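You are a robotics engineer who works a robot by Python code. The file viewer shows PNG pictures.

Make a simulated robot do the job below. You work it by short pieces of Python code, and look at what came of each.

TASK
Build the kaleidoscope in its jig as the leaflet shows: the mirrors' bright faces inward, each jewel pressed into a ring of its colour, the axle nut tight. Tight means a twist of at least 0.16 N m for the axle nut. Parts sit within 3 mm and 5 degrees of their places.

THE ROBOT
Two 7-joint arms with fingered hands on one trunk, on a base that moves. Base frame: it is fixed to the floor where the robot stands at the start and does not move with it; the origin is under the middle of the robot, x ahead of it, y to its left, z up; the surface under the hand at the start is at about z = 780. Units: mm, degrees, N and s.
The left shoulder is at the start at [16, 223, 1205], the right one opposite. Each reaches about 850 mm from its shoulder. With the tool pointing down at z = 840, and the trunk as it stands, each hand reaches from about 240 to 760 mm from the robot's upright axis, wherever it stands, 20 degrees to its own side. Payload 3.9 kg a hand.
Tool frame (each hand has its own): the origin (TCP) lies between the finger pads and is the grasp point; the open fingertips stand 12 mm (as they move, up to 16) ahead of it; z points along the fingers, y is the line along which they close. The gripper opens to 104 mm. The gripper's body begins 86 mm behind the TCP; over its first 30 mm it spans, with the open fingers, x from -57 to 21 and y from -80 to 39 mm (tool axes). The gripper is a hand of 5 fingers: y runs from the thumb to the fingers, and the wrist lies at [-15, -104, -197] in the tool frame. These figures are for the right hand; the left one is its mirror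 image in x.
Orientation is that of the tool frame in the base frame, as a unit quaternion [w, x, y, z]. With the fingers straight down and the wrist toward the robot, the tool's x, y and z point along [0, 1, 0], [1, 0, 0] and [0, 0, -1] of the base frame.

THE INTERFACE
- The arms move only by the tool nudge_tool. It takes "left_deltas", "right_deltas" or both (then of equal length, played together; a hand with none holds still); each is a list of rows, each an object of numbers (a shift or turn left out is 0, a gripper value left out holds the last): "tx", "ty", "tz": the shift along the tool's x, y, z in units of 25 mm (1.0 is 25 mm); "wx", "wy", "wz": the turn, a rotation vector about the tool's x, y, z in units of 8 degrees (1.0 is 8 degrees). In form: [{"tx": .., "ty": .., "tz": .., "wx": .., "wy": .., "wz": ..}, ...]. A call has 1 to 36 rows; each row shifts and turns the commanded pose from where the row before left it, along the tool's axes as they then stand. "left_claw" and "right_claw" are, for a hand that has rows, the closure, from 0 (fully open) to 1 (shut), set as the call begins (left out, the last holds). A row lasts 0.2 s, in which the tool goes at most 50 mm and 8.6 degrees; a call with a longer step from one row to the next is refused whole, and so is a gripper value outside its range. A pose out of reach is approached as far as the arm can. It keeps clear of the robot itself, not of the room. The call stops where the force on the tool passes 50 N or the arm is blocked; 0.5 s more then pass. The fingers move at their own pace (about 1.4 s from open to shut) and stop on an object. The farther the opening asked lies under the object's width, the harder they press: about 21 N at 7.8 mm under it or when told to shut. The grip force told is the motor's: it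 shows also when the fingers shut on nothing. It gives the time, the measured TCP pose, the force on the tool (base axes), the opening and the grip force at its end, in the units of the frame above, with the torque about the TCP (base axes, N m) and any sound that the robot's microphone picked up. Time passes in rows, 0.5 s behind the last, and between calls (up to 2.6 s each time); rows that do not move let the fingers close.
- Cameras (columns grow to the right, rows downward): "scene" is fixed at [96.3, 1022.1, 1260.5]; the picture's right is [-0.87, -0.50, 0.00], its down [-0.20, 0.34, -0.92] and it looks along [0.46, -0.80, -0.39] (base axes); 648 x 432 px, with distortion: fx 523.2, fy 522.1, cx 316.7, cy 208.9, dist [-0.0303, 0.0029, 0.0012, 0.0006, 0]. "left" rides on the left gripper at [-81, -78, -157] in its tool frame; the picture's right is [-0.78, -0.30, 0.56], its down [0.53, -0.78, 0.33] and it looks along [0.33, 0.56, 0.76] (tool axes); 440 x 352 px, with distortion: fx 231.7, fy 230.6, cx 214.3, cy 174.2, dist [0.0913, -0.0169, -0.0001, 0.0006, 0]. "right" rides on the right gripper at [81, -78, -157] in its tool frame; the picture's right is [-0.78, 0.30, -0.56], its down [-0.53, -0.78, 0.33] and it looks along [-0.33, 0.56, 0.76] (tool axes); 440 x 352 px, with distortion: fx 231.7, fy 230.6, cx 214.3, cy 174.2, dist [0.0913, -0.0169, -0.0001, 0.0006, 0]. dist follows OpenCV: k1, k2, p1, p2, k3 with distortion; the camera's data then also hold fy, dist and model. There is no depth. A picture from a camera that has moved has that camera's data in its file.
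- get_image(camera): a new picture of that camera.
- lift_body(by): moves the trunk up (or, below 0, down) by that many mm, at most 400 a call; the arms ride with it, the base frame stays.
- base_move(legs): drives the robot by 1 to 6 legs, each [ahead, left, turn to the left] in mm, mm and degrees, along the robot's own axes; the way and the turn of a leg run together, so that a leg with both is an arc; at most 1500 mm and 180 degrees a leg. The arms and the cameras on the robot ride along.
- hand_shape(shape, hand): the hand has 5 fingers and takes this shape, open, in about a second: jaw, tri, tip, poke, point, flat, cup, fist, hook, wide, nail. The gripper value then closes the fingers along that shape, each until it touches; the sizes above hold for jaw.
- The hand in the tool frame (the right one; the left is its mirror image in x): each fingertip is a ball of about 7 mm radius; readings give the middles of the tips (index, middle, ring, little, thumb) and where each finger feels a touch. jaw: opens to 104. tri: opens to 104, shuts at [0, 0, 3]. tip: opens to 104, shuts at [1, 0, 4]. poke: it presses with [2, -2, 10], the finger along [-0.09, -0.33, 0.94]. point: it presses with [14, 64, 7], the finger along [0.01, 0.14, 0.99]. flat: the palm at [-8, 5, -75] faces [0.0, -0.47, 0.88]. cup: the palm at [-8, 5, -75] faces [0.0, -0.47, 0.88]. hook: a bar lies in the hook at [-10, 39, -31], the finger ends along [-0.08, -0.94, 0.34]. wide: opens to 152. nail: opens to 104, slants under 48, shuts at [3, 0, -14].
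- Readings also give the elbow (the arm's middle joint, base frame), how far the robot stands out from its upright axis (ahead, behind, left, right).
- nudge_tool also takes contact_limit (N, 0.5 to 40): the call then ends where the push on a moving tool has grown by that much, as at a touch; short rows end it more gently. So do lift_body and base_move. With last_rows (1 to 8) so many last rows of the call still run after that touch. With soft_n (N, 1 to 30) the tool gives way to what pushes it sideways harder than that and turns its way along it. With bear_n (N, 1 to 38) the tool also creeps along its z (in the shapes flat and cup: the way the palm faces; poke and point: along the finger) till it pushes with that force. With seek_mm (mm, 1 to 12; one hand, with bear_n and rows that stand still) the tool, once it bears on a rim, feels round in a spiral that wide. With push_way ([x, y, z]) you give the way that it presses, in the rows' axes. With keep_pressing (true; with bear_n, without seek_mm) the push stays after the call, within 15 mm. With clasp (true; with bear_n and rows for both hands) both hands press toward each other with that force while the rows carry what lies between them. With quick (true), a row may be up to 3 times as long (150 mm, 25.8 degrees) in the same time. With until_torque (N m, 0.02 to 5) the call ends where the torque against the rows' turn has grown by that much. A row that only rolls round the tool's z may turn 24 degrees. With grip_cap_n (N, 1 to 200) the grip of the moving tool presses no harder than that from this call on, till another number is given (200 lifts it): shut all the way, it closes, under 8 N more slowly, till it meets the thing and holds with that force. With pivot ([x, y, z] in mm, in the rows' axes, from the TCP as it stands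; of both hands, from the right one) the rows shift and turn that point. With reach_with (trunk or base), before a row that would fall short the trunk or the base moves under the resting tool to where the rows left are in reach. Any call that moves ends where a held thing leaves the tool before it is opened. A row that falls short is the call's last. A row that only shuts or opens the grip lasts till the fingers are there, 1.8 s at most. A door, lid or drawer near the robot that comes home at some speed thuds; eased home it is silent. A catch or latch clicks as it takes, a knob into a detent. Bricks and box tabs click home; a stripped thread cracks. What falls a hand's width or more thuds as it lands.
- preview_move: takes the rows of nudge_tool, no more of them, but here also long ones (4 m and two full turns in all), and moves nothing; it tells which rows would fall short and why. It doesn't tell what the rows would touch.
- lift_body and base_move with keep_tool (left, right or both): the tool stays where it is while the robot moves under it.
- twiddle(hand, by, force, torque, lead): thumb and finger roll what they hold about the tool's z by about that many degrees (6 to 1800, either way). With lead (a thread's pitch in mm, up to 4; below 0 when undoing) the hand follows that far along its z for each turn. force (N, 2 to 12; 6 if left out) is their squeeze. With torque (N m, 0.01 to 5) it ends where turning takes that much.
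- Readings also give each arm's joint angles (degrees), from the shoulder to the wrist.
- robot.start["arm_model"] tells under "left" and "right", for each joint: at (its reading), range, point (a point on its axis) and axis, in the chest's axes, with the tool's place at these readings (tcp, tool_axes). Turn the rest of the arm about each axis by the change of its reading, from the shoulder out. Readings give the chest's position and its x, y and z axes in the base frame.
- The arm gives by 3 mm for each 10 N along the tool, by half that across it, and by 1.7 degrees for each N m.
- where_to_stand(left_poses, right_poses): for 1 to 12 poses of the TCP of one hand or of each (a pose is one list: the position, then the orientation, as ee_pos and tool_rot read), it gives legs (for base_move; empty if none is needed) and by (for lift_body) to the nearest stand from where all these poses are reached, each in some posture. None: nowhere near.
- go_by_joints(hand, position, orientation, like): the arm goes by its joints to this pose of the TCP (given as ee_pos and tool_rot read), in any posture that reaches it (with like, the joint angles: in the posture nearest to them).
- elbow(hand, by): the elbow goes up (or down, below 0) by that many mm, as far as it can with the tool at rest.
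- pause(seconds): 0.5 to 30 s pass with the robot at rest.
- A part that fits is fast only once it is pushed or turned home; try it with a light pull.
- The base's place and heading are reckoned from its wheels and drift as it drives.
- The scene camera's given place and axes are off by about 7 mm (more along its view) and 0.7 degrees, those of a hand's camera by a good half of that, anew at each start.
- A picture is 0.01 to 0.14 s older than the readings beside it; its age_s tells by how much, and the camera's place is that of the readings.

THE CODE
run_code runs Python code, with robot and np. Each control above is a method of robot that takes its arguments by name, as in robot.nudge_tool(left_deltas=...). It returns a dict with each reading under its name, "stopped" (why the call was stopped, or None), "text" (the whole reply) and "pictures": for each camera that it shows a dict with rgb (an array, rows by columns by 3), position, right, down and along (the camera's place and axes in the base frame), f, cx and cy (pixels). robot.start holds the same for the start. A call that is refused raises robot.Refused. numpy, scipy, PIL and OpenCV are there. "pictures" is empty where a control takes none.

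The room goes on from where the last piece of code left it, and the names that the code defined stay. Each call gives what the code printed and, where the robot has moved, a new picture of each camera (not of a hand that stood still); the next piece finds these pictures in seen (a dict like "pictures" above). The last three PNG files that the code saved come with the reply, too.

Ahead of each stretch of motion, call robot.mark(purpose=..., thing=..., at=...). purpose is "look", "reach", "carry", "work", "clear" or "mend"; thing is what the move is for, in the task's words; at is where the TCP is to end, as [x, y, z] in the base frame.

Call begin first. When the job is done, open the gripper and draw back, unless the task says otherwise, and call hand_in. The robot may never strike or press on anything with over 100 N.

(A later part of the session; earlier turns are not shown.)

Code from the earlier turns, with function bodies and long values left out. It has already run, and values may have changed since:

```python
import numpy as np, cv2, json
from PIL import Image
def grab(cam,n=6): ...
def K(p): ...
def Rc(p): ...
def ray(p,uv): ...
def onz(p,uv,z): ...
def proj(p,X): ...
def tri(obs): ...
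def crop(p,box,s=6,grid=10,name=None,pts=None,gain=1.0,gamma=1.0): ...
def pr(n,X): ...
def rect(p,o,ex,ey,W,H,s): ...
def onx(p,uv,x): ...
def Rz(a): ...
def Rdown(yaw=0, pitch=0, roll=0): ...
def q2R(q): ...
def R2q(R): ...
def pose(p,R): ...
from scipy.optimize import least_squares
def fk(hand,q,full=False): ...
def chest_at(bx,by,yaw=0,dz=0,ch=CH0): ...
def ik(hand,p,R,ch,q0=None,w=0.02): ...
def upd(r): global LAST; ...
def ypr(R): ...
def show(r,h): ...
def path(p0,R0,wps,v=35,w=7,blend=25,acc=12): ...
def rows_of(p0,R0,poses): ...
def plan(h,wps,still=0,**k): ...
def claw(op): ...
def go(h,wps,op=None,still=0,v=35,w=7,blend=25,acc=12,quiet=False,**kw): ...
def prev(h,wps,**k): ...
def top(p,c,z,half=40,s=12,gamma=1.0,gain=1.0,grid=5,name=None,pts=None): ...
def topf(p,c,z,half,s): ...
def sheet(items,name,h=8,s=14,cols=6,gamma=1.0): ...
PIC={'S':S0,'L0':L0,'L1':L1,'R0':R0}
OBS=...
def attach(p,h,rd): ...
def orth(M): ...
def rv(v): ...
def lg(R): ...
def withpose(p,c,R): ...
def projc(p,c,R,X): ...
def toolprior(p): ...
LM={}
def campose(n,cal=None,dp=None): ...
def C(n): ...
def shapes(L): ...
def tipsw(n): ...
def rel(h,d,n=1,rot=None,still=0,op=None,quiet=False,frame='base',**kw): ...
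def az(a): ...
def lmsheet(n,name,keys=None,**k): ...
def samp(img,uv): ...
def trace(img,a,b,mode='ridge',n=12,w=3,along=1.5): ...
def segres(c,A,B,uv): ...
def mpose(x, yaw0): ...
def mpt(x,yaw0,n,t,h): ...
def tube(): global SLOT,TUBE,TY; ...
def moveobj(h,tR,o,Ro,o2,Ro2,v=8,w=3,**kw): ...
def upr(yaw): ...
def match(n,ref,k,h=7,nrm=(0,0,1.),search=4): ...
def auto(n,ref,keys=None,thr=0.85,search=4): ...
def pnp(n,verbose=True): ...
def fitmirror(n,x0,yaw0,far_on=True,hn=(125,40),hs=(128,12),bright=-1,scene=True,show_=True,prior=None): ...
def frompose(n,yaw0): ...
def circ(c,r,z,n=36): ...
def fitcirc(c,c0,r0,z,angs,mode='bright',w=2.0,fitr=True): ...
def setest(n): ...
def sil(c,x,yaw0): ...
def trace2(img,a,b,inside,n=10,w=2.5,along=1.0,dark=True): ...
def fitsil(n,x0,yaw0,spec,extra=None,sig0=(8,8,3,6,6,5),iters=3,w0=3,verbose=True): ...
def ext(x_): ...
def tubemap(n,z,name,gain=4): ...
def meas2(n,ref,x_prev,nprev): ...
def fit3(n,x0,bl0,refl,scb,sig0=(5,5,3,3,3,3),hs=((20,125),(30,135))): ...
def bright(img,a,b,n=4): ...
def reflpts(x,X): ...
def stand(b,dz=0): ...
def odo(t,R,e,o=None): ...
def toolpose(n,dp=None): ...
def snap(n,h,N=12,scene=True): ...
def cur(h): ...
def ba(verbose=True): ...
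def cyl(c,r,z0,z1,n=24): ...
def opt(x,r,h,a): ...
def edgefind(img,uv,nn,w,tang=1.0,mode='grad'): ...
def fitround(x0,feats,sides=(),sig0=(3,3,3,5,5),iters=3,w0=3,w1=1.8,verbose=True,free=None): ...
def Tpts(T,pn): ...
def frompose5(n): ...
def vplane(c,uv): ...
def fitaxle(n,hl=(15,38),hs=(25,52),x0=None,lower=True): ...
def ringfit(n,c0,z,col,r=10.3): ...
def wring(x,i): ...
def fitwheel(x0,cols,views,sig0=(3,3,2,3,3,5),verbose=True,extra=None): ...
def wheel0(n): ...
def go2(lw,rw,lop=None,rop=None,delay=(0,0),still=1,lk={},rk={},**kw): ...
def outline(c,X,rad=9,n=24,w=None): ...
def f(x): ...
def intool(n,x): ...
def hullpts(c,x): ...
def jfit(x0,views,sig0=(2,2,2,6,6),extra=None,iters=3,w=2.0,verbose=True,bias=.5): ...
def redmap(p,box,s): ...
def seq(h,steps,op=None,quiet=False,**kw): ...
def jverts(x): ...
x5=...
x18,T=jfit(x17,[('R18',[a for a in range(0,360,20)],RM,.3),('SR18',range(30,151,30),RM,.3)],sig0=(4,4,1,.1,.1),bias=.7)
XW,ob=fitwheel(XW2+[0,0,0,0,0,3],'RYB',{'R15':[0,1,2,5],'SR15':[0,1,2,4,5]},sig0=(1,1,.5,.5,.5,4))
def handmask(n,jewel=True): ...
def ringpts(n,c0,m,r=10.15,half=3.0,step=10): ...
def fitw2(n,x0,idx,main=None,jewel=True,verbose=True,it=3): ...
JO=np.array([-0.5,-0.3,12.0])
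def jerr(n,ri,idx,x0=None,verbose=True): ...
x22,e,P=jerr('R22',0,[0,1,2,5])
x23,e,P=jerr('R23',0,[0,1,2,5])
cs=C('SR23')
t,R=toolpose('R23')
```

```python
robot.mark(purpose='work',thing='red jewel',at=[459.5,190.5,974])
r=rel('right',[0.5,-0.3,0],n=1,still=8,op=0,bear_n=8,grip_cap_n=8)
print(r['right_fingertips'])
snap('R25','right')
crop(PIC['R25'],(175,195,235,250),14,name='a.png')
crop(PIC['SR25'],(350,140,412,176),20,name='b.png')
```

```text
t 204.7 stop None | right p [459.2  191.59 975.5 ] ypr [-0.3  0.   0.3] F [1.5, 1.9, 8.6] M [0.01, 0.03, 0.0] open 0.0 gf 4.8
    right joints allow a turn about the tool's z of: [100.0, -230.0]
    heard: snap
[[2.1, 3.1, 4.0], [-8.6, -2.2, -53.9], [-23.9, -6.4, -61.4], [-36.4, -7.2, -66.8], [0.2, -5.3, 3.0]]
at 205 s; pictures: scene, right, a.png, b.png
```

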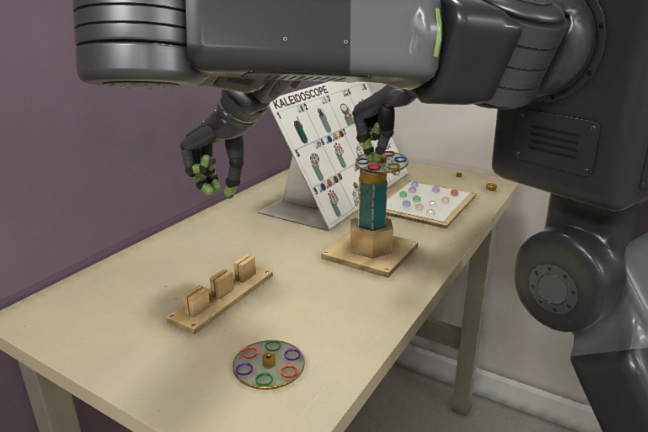

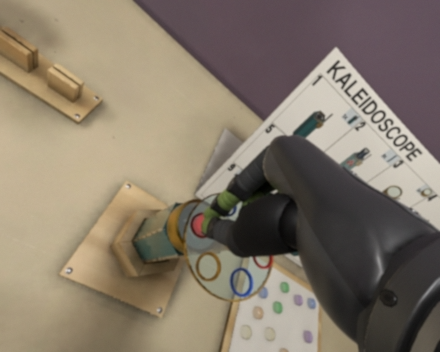

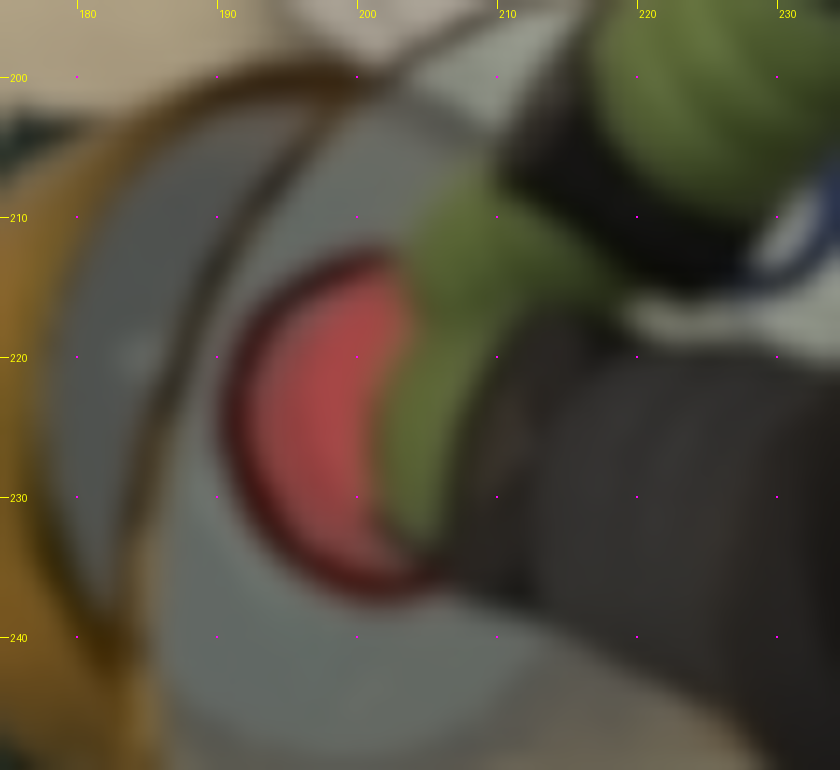

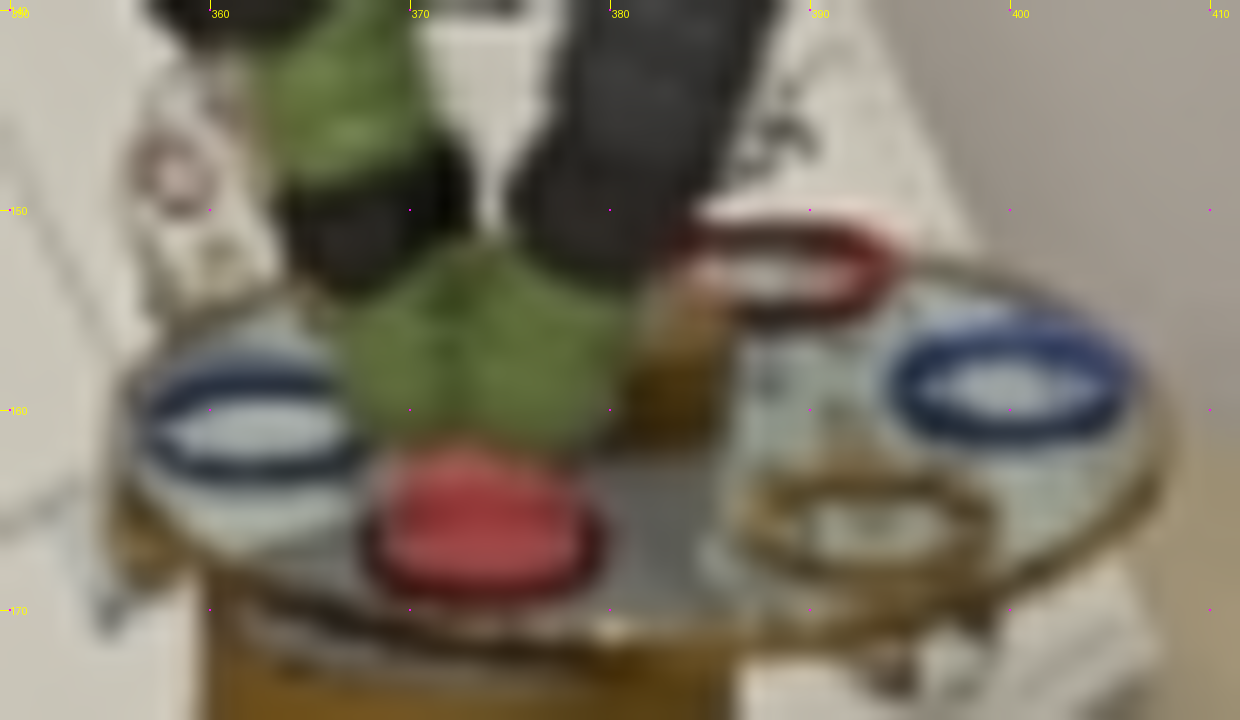

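```python
ZT=790.8;NI=[25]
def nxt(h='right',N=12):
    NI[0]+=1;n=('R%d'%NI[0]) if h=='right' else 'LL%d'%NI[0];snap(n,h,N=N);OBS.setdefault(n,{});return n
def jloc(n,X0,mode='up',z=None,verbose=True):
    c=C(n);m=cv2.dilate(handmask(n,False),np.ones((5,5),np.uint8));z=ZT if z is None else z
    x=np.r_[X0[:2],z,0,0];D=np.array([[np.cos(a),np.sin(a)] for a in np.radians(np.arange(0,360,15))]);b=0
    def pts_(x):
        uv=proj(c,jverts(x));q=uv[np.argmax(uv@D.T,0)];ij=np.round(q).astype(int);return q,m[ij[:,1],ij[:,0]]==0
    def score(x):
        q,ok=pts_(x);return ((samp(c['f32'],q+1.2*D).mean(1)-samp(c['f32'],q-1.8*D).mean(1)).clip(-10,25)*ok).sum()
    x=max((x+[a,b_,0,0,0] for a in np.arange(-6,6.1,1) for b_ in np.arange(-6,6.1,1)),key=score)
    for it in range(3):
        q,ok=pts_(x);P=np.array([edgefind(c['f32'],u,d,2.,tang=.6,mode=mode) for u,d in zip(q[ok],D[ok])])
        f=lambda d:np.r_[((proj(c,jverts(x+[d[0],d[1],0,0,0]))@D[ok].T).max(0)-(P*D[ok]).sum(1)-d[2])/.25,(d[2]-.2)/.3]
        s=least_squares(f,[0,0,b],loss='soft_l1');x=x+[s.x[0],s.x[1],0,0,0];b=s.x[2]
    o=intool(n,x)[0]
    if verbose: print('jewel',np.round(x[:3],1),'in tool',np.round(o,2),'n',ok.sum(),'bias %.2f rms %.2f'%(b,.25*s.fun[:-1].std()))
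    return x,o,P
for n_ in('R17','R18','R4','R5'): jloc(n_,x18 if n_ in('R17','R18') else x5)
def reach(key,yaw,thing,via=None):
    Rg=Rdown(yaw,0,0);tgt=np.r_[LM[key][:2],816.];p,R=cur('right')
    robot.mark(purpose='reach',thing=thing,at=[round(float(tgt[0]),1),round(float(tgt[1]),1),803.])
    Rh=rv(lg(Rg@R.T)*.15)@R
    if via is None: via=[(p+[0,0,45],R),(np.array([p[0]*.8+tgt[0]*.2,100,1022.]),Rh)] if p[1]>145 else [(p+[0,0,22],R),(np.array([p[0]*.8+tgt[0]*.2,p[1]-55,p[2]+22]),Rh)]
    r=go('right',via+[(tgt+[0,0,50],Rg),(tgt,Rg)],op=28,v=35,blend=30,acc=10,still=1)
    n=nxt();auto(n,'R18',['t5'],thr=.85)
    if OBS[n]: pnp(n)
    x,o,P=jloc(n,LM[key]);print('tcp',np.round(toolpose(n)[0],1),'aim',tgt)
    crop(PIC[n],(160,180,250,270),10,name='a.png',pts=P)
    return n,x,o
n,x,o=reach('R2',0,'red jewel')
crop(PIC['S'+n],(350,140,412,176),20,name='b.png')
```

```text
jewel [ 453.9 -122.7  790.8] in tool [ 5.35 -3.25 21.48] n 24 bias 0.40 rms 0.39
jewel [ 453.6 -122.9  790.8] in tool [-0.53 -0.42 12.19] n 23 bias 0.62 rms 0.72
jewel [ 442.9 -124.1  790.8] in tool [ 0.5   1.01 21.43] n 19 bias 0.24 rms 0.70
jewel [ 442.9 -123.7  790.8] in tool [ 0.86  0.28 12.12] n 24 bias 0.52 rms 0.63
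t 208.4 stop None | right p [ 399.79 -165.32  813.4 ] ypr [ 0.2 -0.2 -0.2] F [-0.1, -0.4, -0.2] M [0.0, -0.01, -0.02] open 26.7 gf 0.1
    right joints allow a turn about the tool's z of: [150.0, -180.0]
R26 {'t5': 0.96}
R26 dp [ 0.35  1.05  0.89  0.05 -0.04  0.02] rms 0.37 {'t5': [-0.0, -0.5]}
jewel [ 398.2 -162.8  790.8] in tool [ 1.53 -1.68 23.98] n 22 bias 0.40 rms 0.26
tcp [ 399.8 -164.3  814.8] aim [ 398.99 -163.45  816.  ]
at 208 s; pictures: scene, right, a.png, b.png
```

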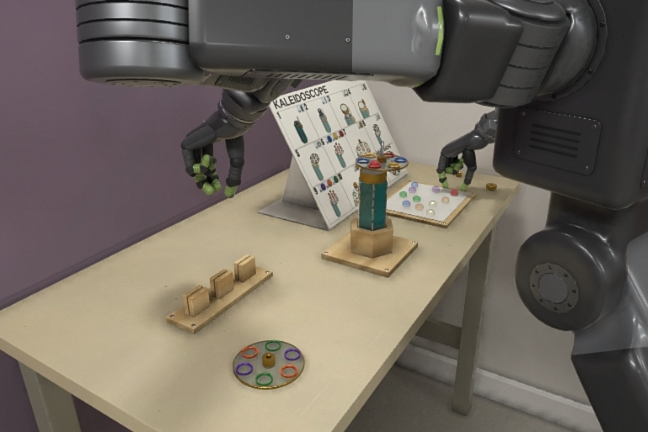

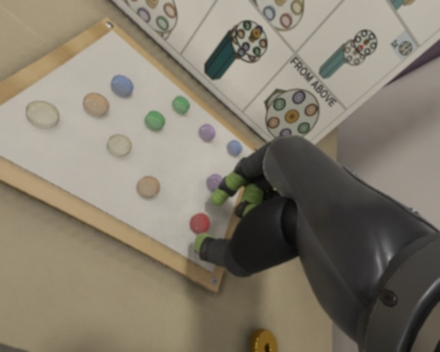

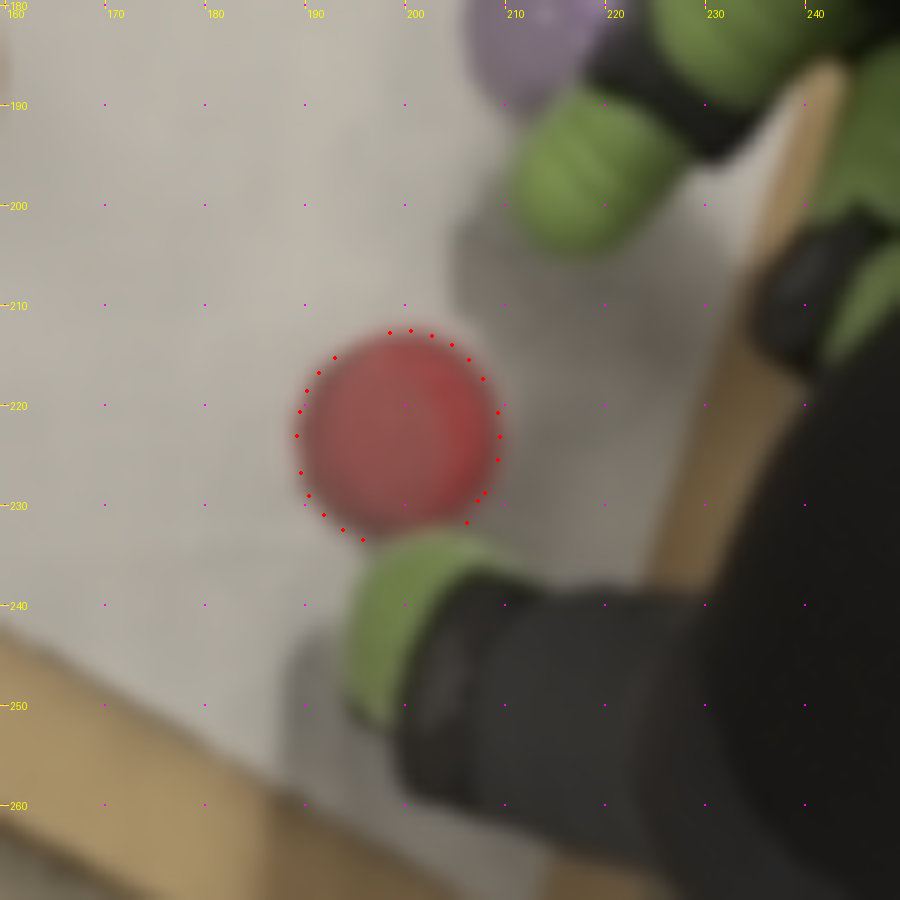

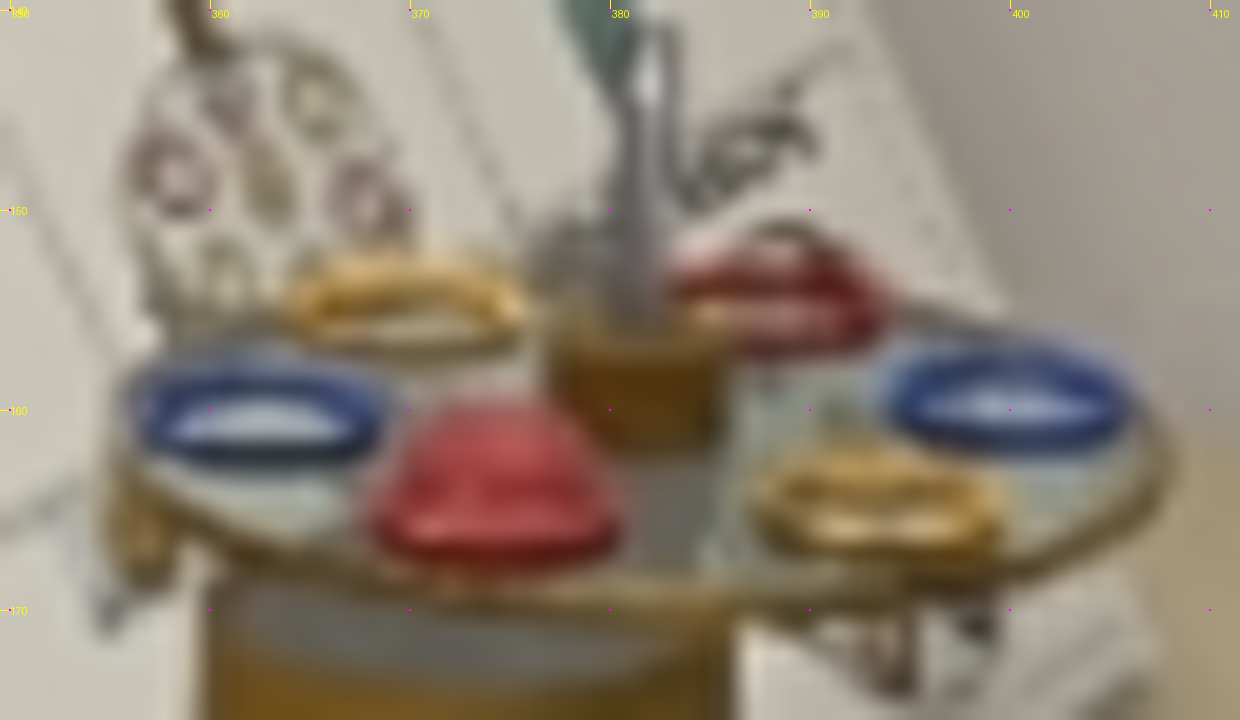

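```python
def grasp(o,k=.8):
    p,R=cur('right');d=R@np.array([(o[0]+.1)*k,(o[1]+.3)*k,0])
    r=seq('right',[(d+[0,0,-3],2),([0,0,0],5)],bear_n=2.5)
    n=nxt(N=8);t,R=toolpose(n);x,o2,P=jloc(n,t+R@np.array([0,0,12.]),z=(t+R@np.array([0,0,12.1]))[2])
    if abs(o2[0])>1.8 or r.get('right_touch') is None or r['right_touch'][4] is None and r['right_touch'][0] is None:
        crop(PIC[n],(170,180,250,260),10,name='a.png',pts=P);print('CHECK');return None
    r=rel('right',[0,0,0],n=1,still=4,op=0,grip_cap_n=5,bear_n=2)
    n2=nxt(N=8)
    W=Image.new('RGB',(1000,500));W.paste(crop(PIC[n],(185,195,235,245),10,pts=P),(0,0));W.paste(crop(PIC[n2],(185,195,235,245),10),(500,0));W.save('a.png')
    return n2
n=grasp(o)
```

```text
t 210.4 stop None | right p [ 399.28 -164.43  804.1 ] ypr [ 0.2 -0.  -0.2] F [0.2, 0.9, 0.9] M [-0.02, -0.02, -0.03] open 26.7 gf 0.1
    right joints allow a turn about the tool's z of: [160.0, -180.0]
jewel [ 397.9 -162.8  792.2] in tool [ 1.48 -1.32 12.09] n 24 bias 0.72 rms 0.59
CHECK
at 210 s; pictures: scene, right, a.png
```

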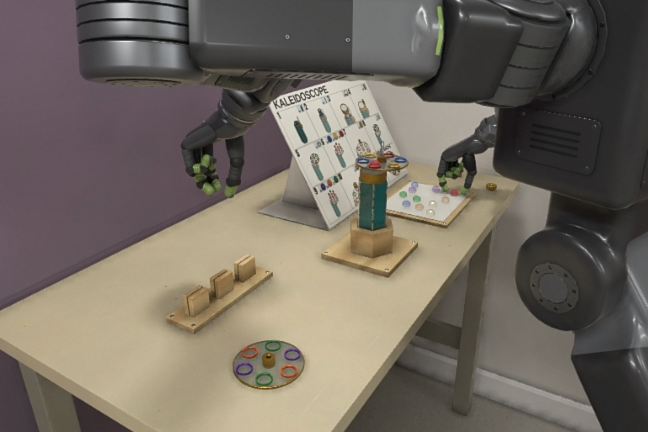

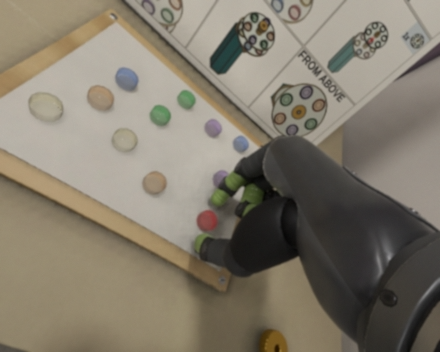

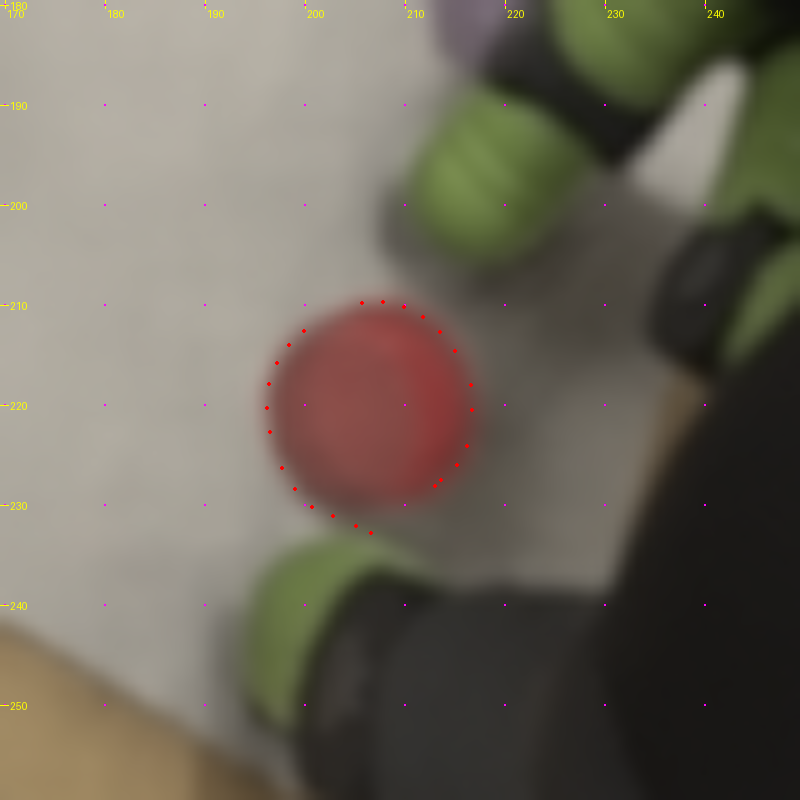

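```python
def grasp2(d=(0,0,0)):
    r=rel('right',d,n=1,still=3,bear_n=3)
    n=nxt(N=8);t,R=toolpose(n);x,o2,P=jloc(n,t+R@np.array([0,0,12.]),z=(t+R@np.array([0,0,12.1]))[2])
    tc=r.get('right_touch')
    if abs(o2[0])>1.8 or tc is None or (tc[4] is None and tc[0] is None):
        crop(PIC[n],(170,180,250,260),10,name='a.png',pts=P);print('CHECK');return None
    r=rel('right',[0,0,0],n=1,still=4,op=0,grip_cap_n=5,bear_n=2)
    n2=nxt(N=8)
    W=Image.new('RGB',(1000,500));W.paste(crop(PIC[n],(185,195,235,245),10,pts=P),(0,0));W.paste(crop(PIC[n2],(185,195,235,245),10),(500,0));W.save('a.png')
    return n2
n=grasp2([-.3,.6,-.5])
```

```text
t 211.3 stop None | right p [ 398.08 -164.44  801.8 ] ypr [ 0.2 -0.2 -0.2] F [-1.3, -0.8, 4.0] M [-0.03, 0.08, 0.01] open 27.2 gf 0.1
    right_touch: [[2.9, 21.4, 11.7], -, -, -, [3.3, -25.6, 11.9]]
    right joints allow a turn about the tool's z of: [160.0, -180.0]
jewel [ 398.  -164.6  789.1] in tool [-0.03  0.2  12.1 ] n 24 bias 0.60 rms 0.65
t 212.9 stop None | right p [ 398.28 -164.14  802.1 ] ypr [ 0.2 -0.2 -0.2] F [0.3, -0.4, 1.8] M [0.0, -0.03, -0.03] open 10.2 gf 5.4
    right_touch: [[1.2, 9.7, 5.8], -, -, -, [0.2, -9.2, 3.3]]
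    right joints allow a turn about the tool's z of: [160.0, -180.0]
at 213 s; pictures: scene, right, a.png
```

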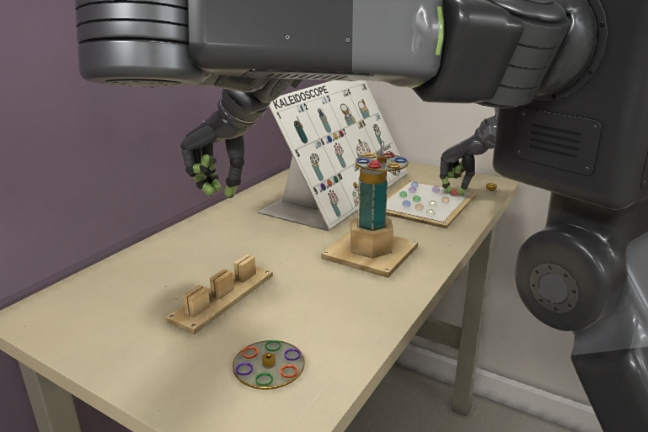

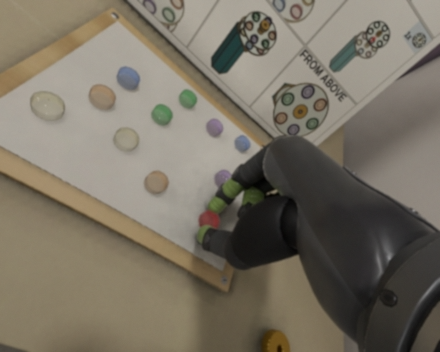

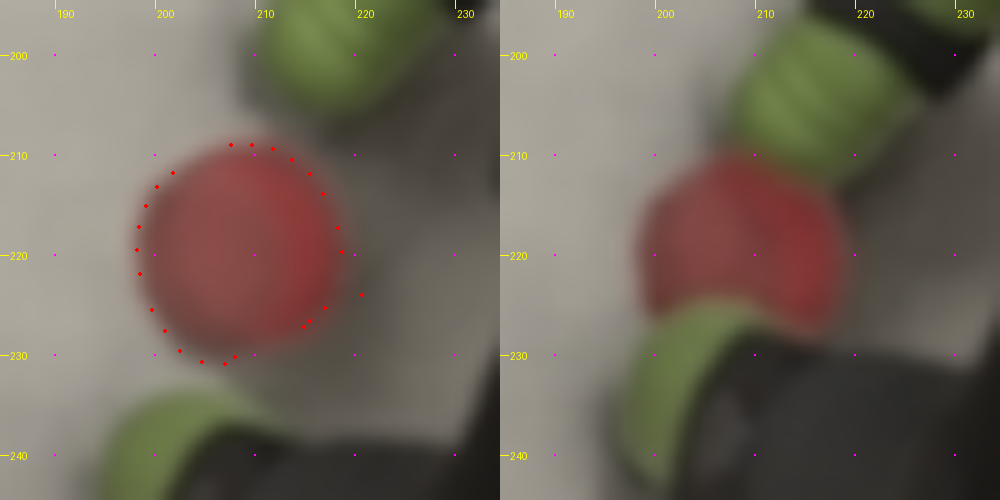

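```python
COLS='RYB';FILLED={0};WZ=0
def wheelnow(n):
    global XW
    idx=[i for i in range(6) if i not in FILLED and i!=3]
    x,ob=fitwheel(XW,COLS,{'S'+n:idx},sig0=(.15,.15,.1,.3,.3,4),verbose=False);XW=np.r_[XW[:5],x[5]];print('wheel az %.1f'%x[5])
def carry(ri,yaw,thing,nprev,hov=6.5):
    wheelnow(nprev)
    Rg=Rdown(yaw,0,0);ring=wring(XW,ri)+[0,0,1.6];tgt=ring+[0,0,hov]-Rg@JO;p,R=cur('right')
    robot.mark(purpose='carry',thing=thing,at=[round(float(v),1) for v in tgt-[0,0,hov+2]])
    Ri=lambda f:rv(lg(Rg@R.T)*f)@R
    wps=[(p+[0,0,30],R),(p+[.2*(tgt[0]-p[0]),.12*(tgt[1]-p[1]),95],Ri(.2))]
    if tgt[1]>145: wps+=[(np.array([tgt[0],105,1028.]),Ri(.9)),(np.r_[tgt[:2],1024.],Rg),(tgt,Rg)]
    else: wps+=[(np.array([tgt[0],tgt[1]-60,tgt[2]+28]),Ri(.9)),(tgt+[0,0,26],Rg),(tgt,Rg)]
    r=go('right',wps,v=32,blend=25,acc=8,still=1)
    return look(ri)
def look(ri):
    n=nxt();auto(n,'R15',['j1','j3','j4','t3'],thr=.85)
    if OBS[n]: pnp(n)
    idx=[i for i in range(6) if i not in FILLED]
    x,e,P=jerr(n,ri,idx);t,R=toolpose(n);cs=C('S'+n);xj=np.r_[t+R@JO,0,0]
    u,v=np.round(proj(cs,wring(x,ri))).astype(int)
    W=Image.new('RGB',(1600,800));W.paste(crop(PIC[n],(165,175,255,275),8,pts=np.r_[proj(C(n),P),hullpts(C(n),xj)]),(0,0))
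    W.paste(crop(cs,(u-20,v-22,u+20,v+14),22,pts=np.r_[hullpts(cs,xj),proj(cs,circ(wring(x,ri),10.15,wring(x,ri)[2],24))]),(720,0));W.save('a.png')
    return n,x,e
XW=np.r_[458.7,155.2,952.39,0,0,92.]
n,x,e=carry(3,2,'red jewel',n)
```

```text
wheel az 92.3
t 216.6 stop None | right p [461.58 122.7  977.9 ] ypr [1.9 0.4 0.1] F [-0.8, 0.7, -0.5] M [-0.02, 0.03, 0.0] open 10.4 gf 4.4
    right_touch: [[0.1, 8.1, 3.7], -, -, -, [1.2, -9.1, 4.7]]
    right joints allow a turn about the tool's z of: [110.0, -220.0]
R30 {'j1': 0.94, 'j4': 0.98, 't3': 0.0}
R30 dp [ 0.28 -0.27 -0.45 -0.04 -0.01  0.03] rms 0.21 {}
wheel [458.69 154.57 952.39   0.     0.    92.46] {1: (26, 10.54, 0.33), 2: (36, 10.32, 0.1), 3: (0, 0, 0), 4: (21, 10.41, 0.29), 5: (36, 10.3, 0.11)}
tcp [460.9 123.2 977.2] err [-0.31 -3.1  -7.52]
at 217 s; pictures: scene, right, a.png
```

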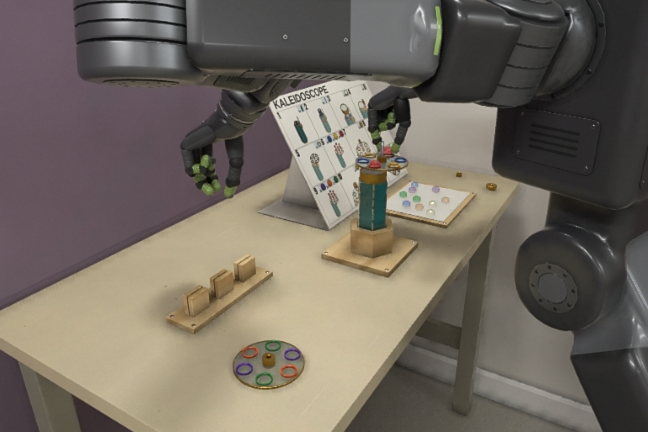

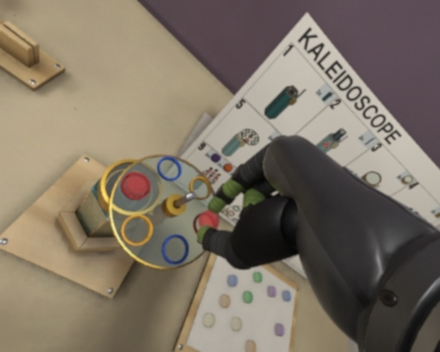

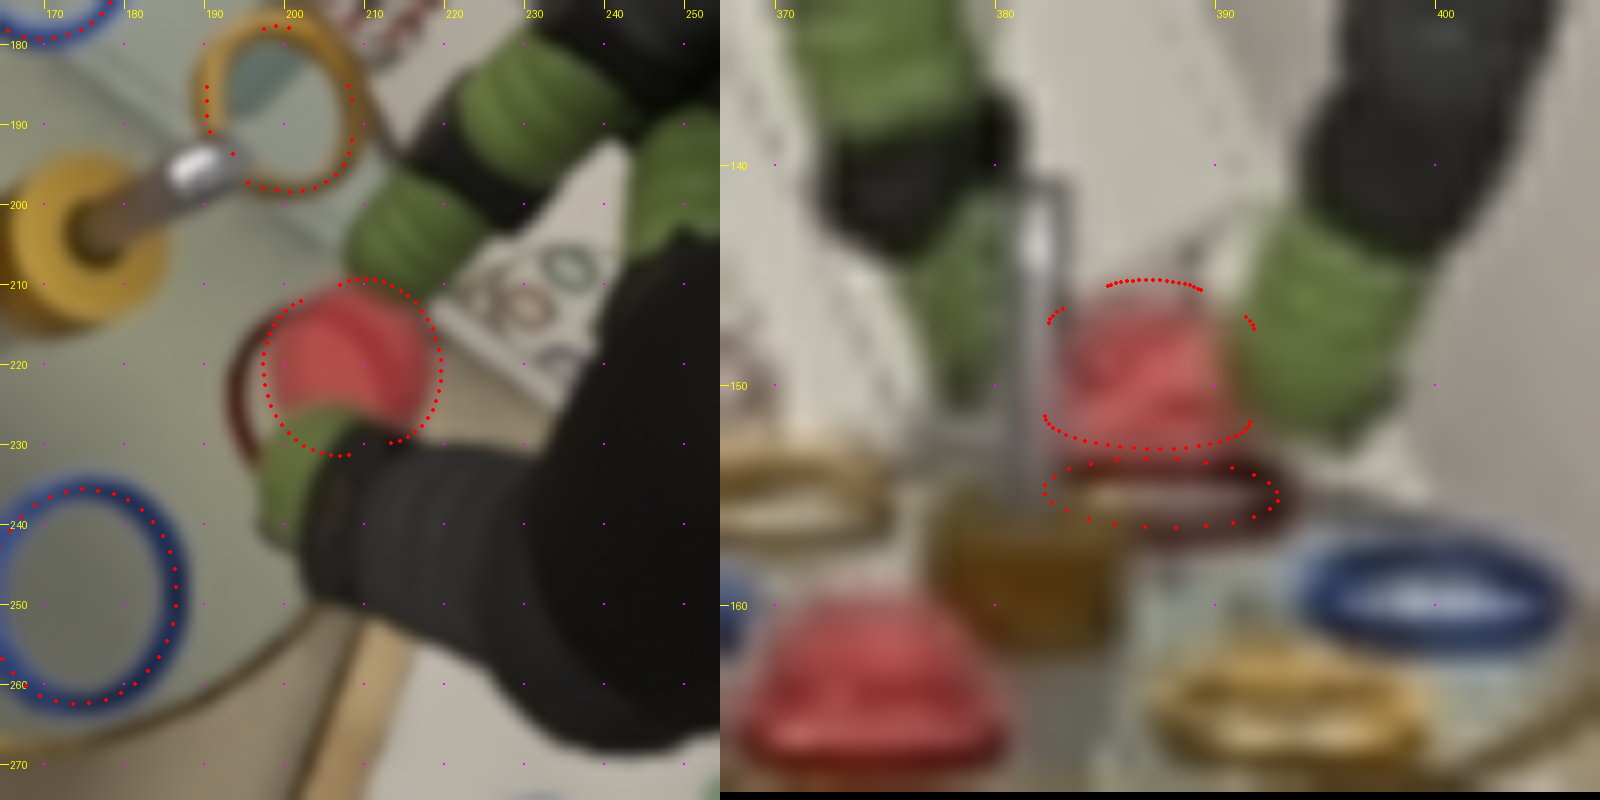

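```python
r=seq('right',[([-0.2,-2.2,-3],2),([0,0,0],1)])
n,x,e=look(3)
```

```text
t 217.5 stop None | right p [461.29 121.3  974.4 ] ypr [1.9 0.4 0.1] F [-0.8, -0.4, 0.5] M [-0.01, -0.01, 0.03] open 10.4 gf 5.2
    right_touch: [[1.3, 8.0, 3.7], -, -, -, [1.5, -8.5, 5.3]]
    right joints allow a turn about the tool's z of: [110.0, -220.0]
R31 {'j1': 0.93, 'j4': 0.99, 't3': 0.0}
R31 dp [-0.16 -0.31 -0.51 -0.04  0.02  0.05] rms 0.21 {}
wheel [458.87 154.62 952.39   0.     0.    92.5 ] {1: (26, 10.5, 0.33), 2: (36, 10.32, 0.1), 3: (0, 0, 0), 4: (19, 10.33, 0.31), 5: (36, 10.31, 0.18)}
tcp [461.3 120.6 973.6] err [-0.52 -0.41 -3.95]
at 217 s; pictures: scene, right, a.png
```

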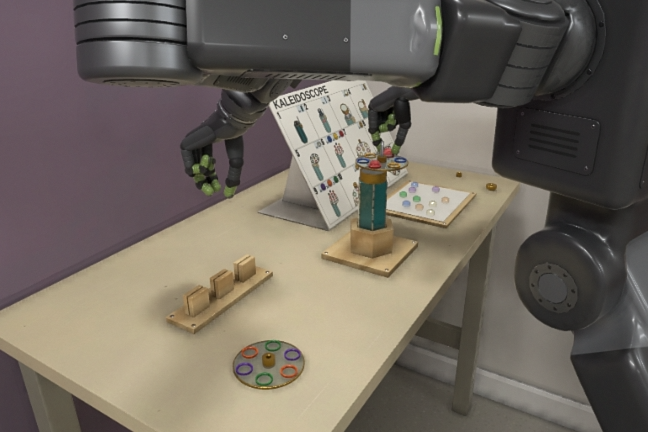

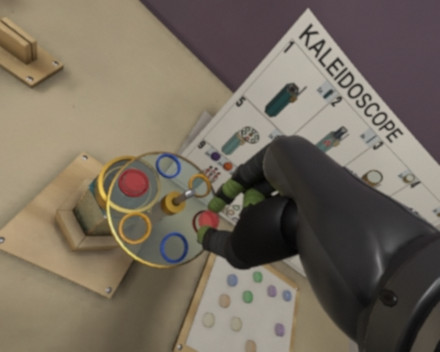

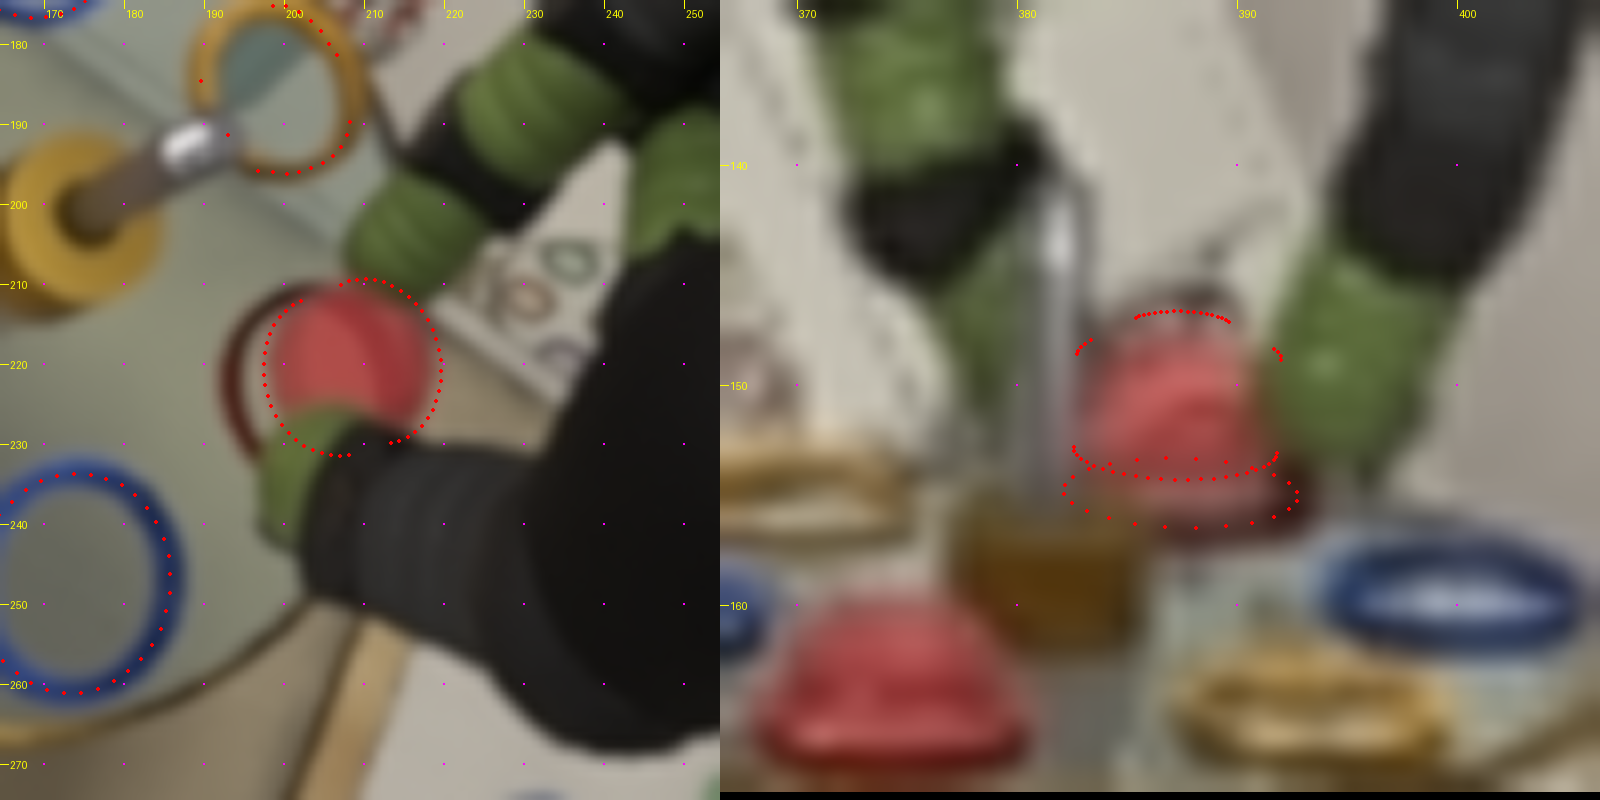

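```python
def insert(e,ri,k=.7):
    dz=e[2]-2.0
    r=seq('right',[([e[0]*k,e[1]*k,-1.2],1),([0,0,dz+1.2],int(np.ceil(-(dz+1.2)/1.7)))],contact_limit=2)
    n=nxt();t,R=toolpose(n);print('tcp',np.round(t,1))
    cs=C('S'+n);u,v=np.round(proj(cs,wring(XW,ri))).astype(int)
    W=Image.new('RGB',(1600,800));W.paste(crop(PIC[n],(183,193,233,243),14),(0,0));W.paste(crop(cs,(u-20,v-22,u+20,v+14),22),(720,0));W.save('a.png')
    return n
n=insert(e,3)
```

```text
t 219.1 stop stopped in row 4 (right hand): the force on the tool changed by as much as was asked; the commanded pose now lies on the row's line, as far along as the tool got | right p [461.  120.9 967.7] ypr [1.9 0.4 0.1] F [0.0, 0.5, 2.2] M [0.01, 0.03, -0.02] open 10.4 gf 5.1
    right_touch: [[0.4, 8.9, 4.9], -, -, -, [0.3, -9.0, 4.0]]
    right joints allow a turn about the tool's z of: [110.0, -220.0]
    stopped in row 4 (right hand): the force on the tool changed by as much as was asked; the commanded pose now lies on the row's line, as far along as the tool got
tcp [460.1 120.5 968. ]
at 219 s; pictures: scene, right, a.png
```

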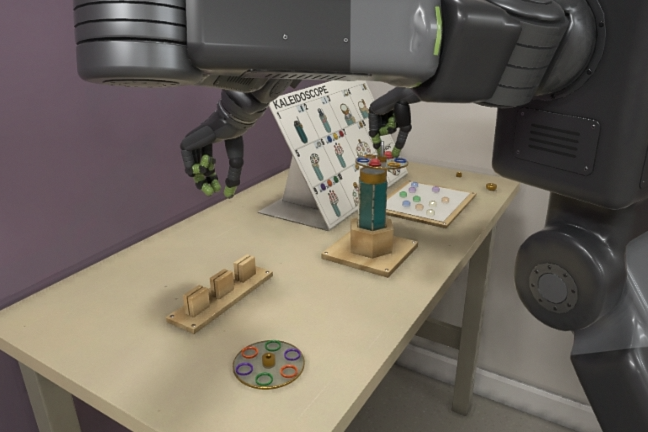

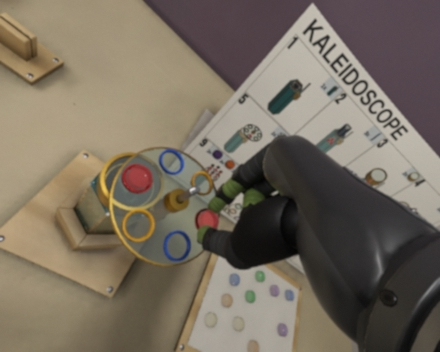

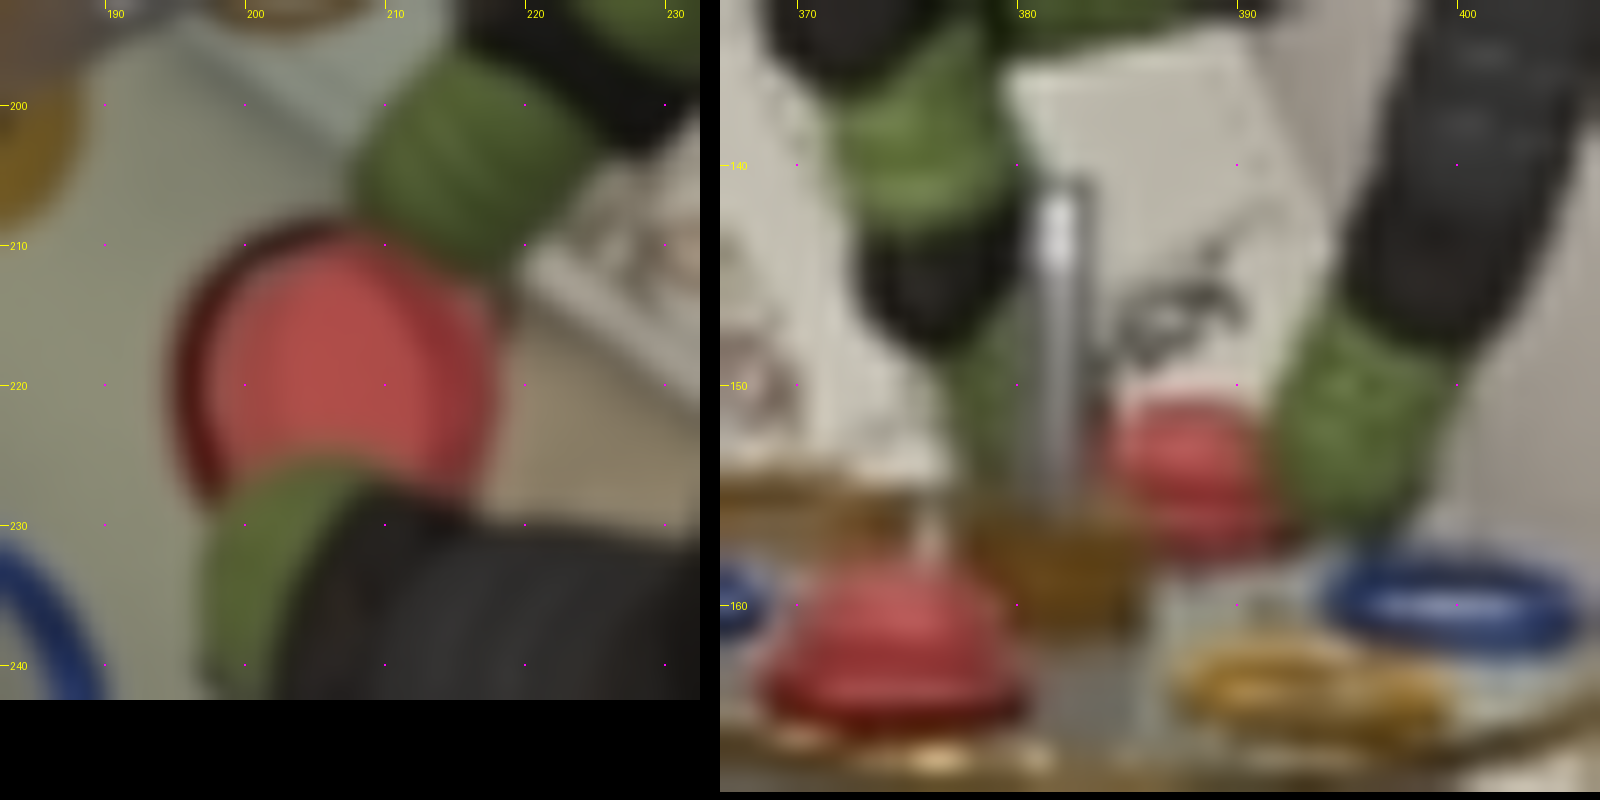

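```python
def release(ri,thing):
    p,R=cur('right')
    robot.mark(purpose='work',thing=thing,at=[round(float(v),1) for v in p+[0,0,7]])
    r=seq('right',[([0,0,0],2),(R@np.array([0,1.2,0])+[0,0,14],3)],op=21)
    n=nxt();t,R=toolpose(n);print('tcp',np.round(t,1))
    cs=C('S'+n);u,v=np.round(proj(cs,wring(XW,ri))).astype(int)
    W=Image.new('RGB',(1600,800));W.paste(crop(PIC[n],(178,198,228,248),14),(0,0));W.paste(crop(cs,(u-20,v-22,u+20,v+14),22),(720,0));W.save('a.png')
    return n
n=release(3,'red jewel')
```

```text
t 221.5 stop None | right p [461.79 121.31 982.1 ] ypr [1.9 0.4 0.1] F [0.7, 0.1, -0.1] M [-0.02, -0.01, -0.01] open 21.3 gf 0.0
    right joints allow a turn about the tool's z of: [110.0, -220.0]
tcp [461.4 121.  982.1]
at 221 s; pictures: scene, right, a.png
```

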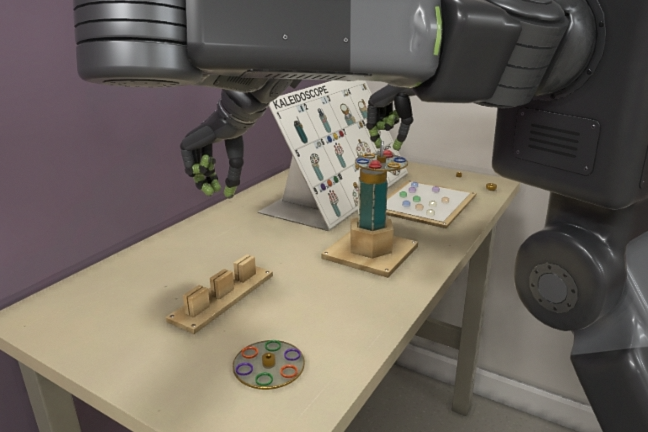

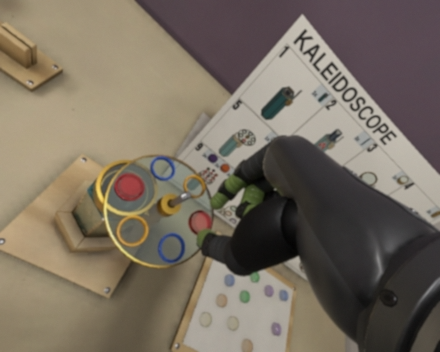

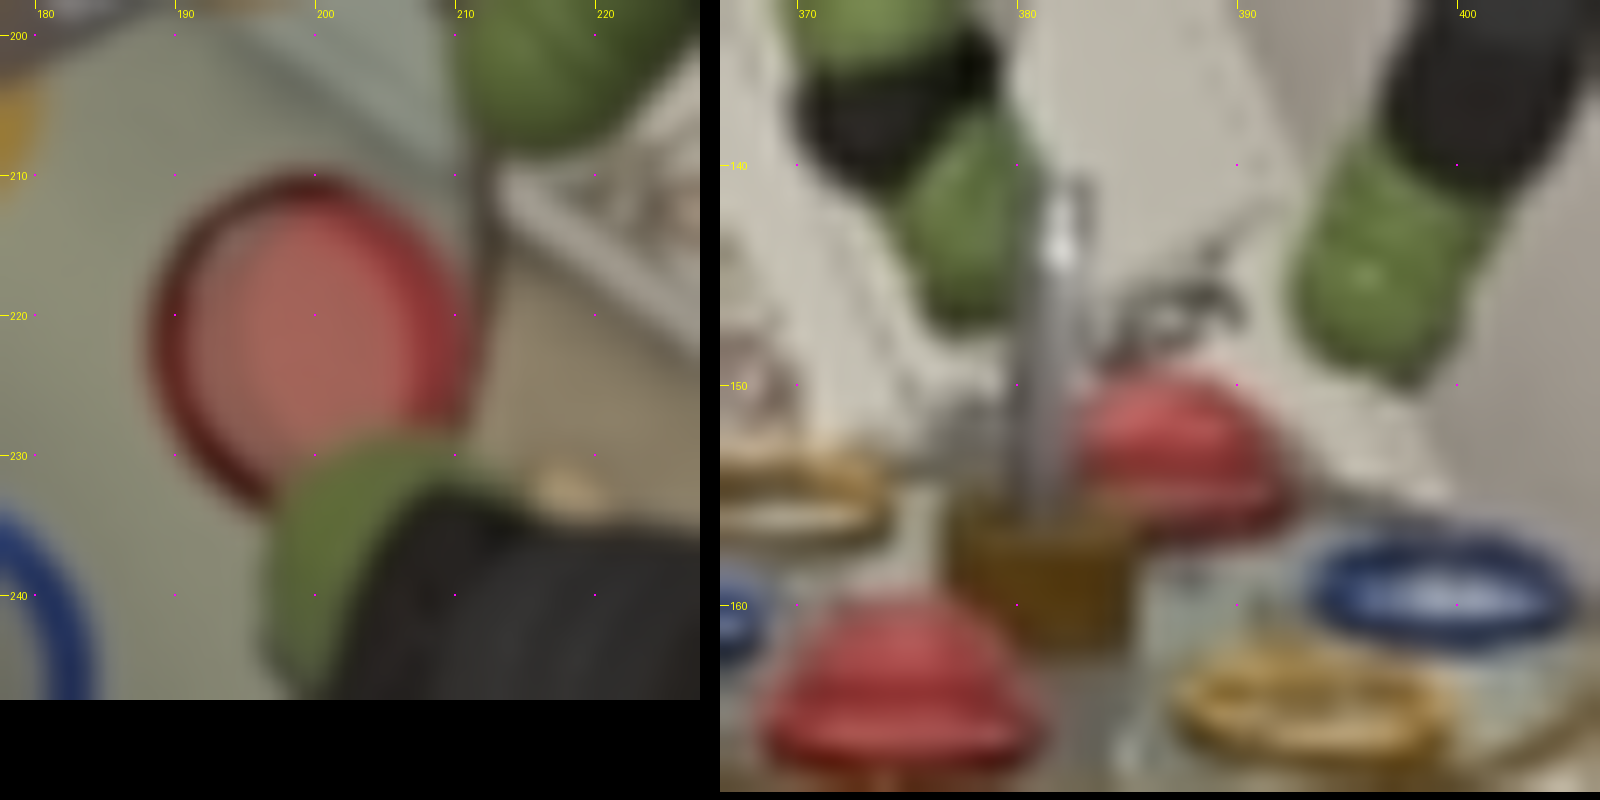

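```python
def press(ri,d=(0,0,0),F=8,still=7):
    r=rel('right',d,n=1,still=still,op=0,bear_n=F,grip_cap_n=8)
    n=nxt(N=6);cs=C('S'+n);u,v=np.round(proj(cs,wring(XW,ri))).astype(int)
    W=Image.new('RGB',(1700,720));W.paste(crop(PIC[n],(178,198,228,248),14),(0,0));W.paste(crop(cs,(350,132,412,177),16),(700,0));W.save('a.png')
    ok='snap' in str(r.get('heard',''))
    if ok: FILLED.add(ri)
    print('SNAP' if ok else 'no snap');return ok
press(3,[0,-1,0])
```

```text
t 223.6 stop None | right p [462.21 119.21 973.9 ] ypr [ 1.8 -0.   0.2] F [-0.6, -2.2, 8.8] M [-0.01, -0.02, -0.06] open 0.2 gf 5.4
    right joints allow a turn about the tool's z of: [110.0, -220.0]
    heard: snap
SNAP
at 224 s; pictures: scene, right, a.png
```

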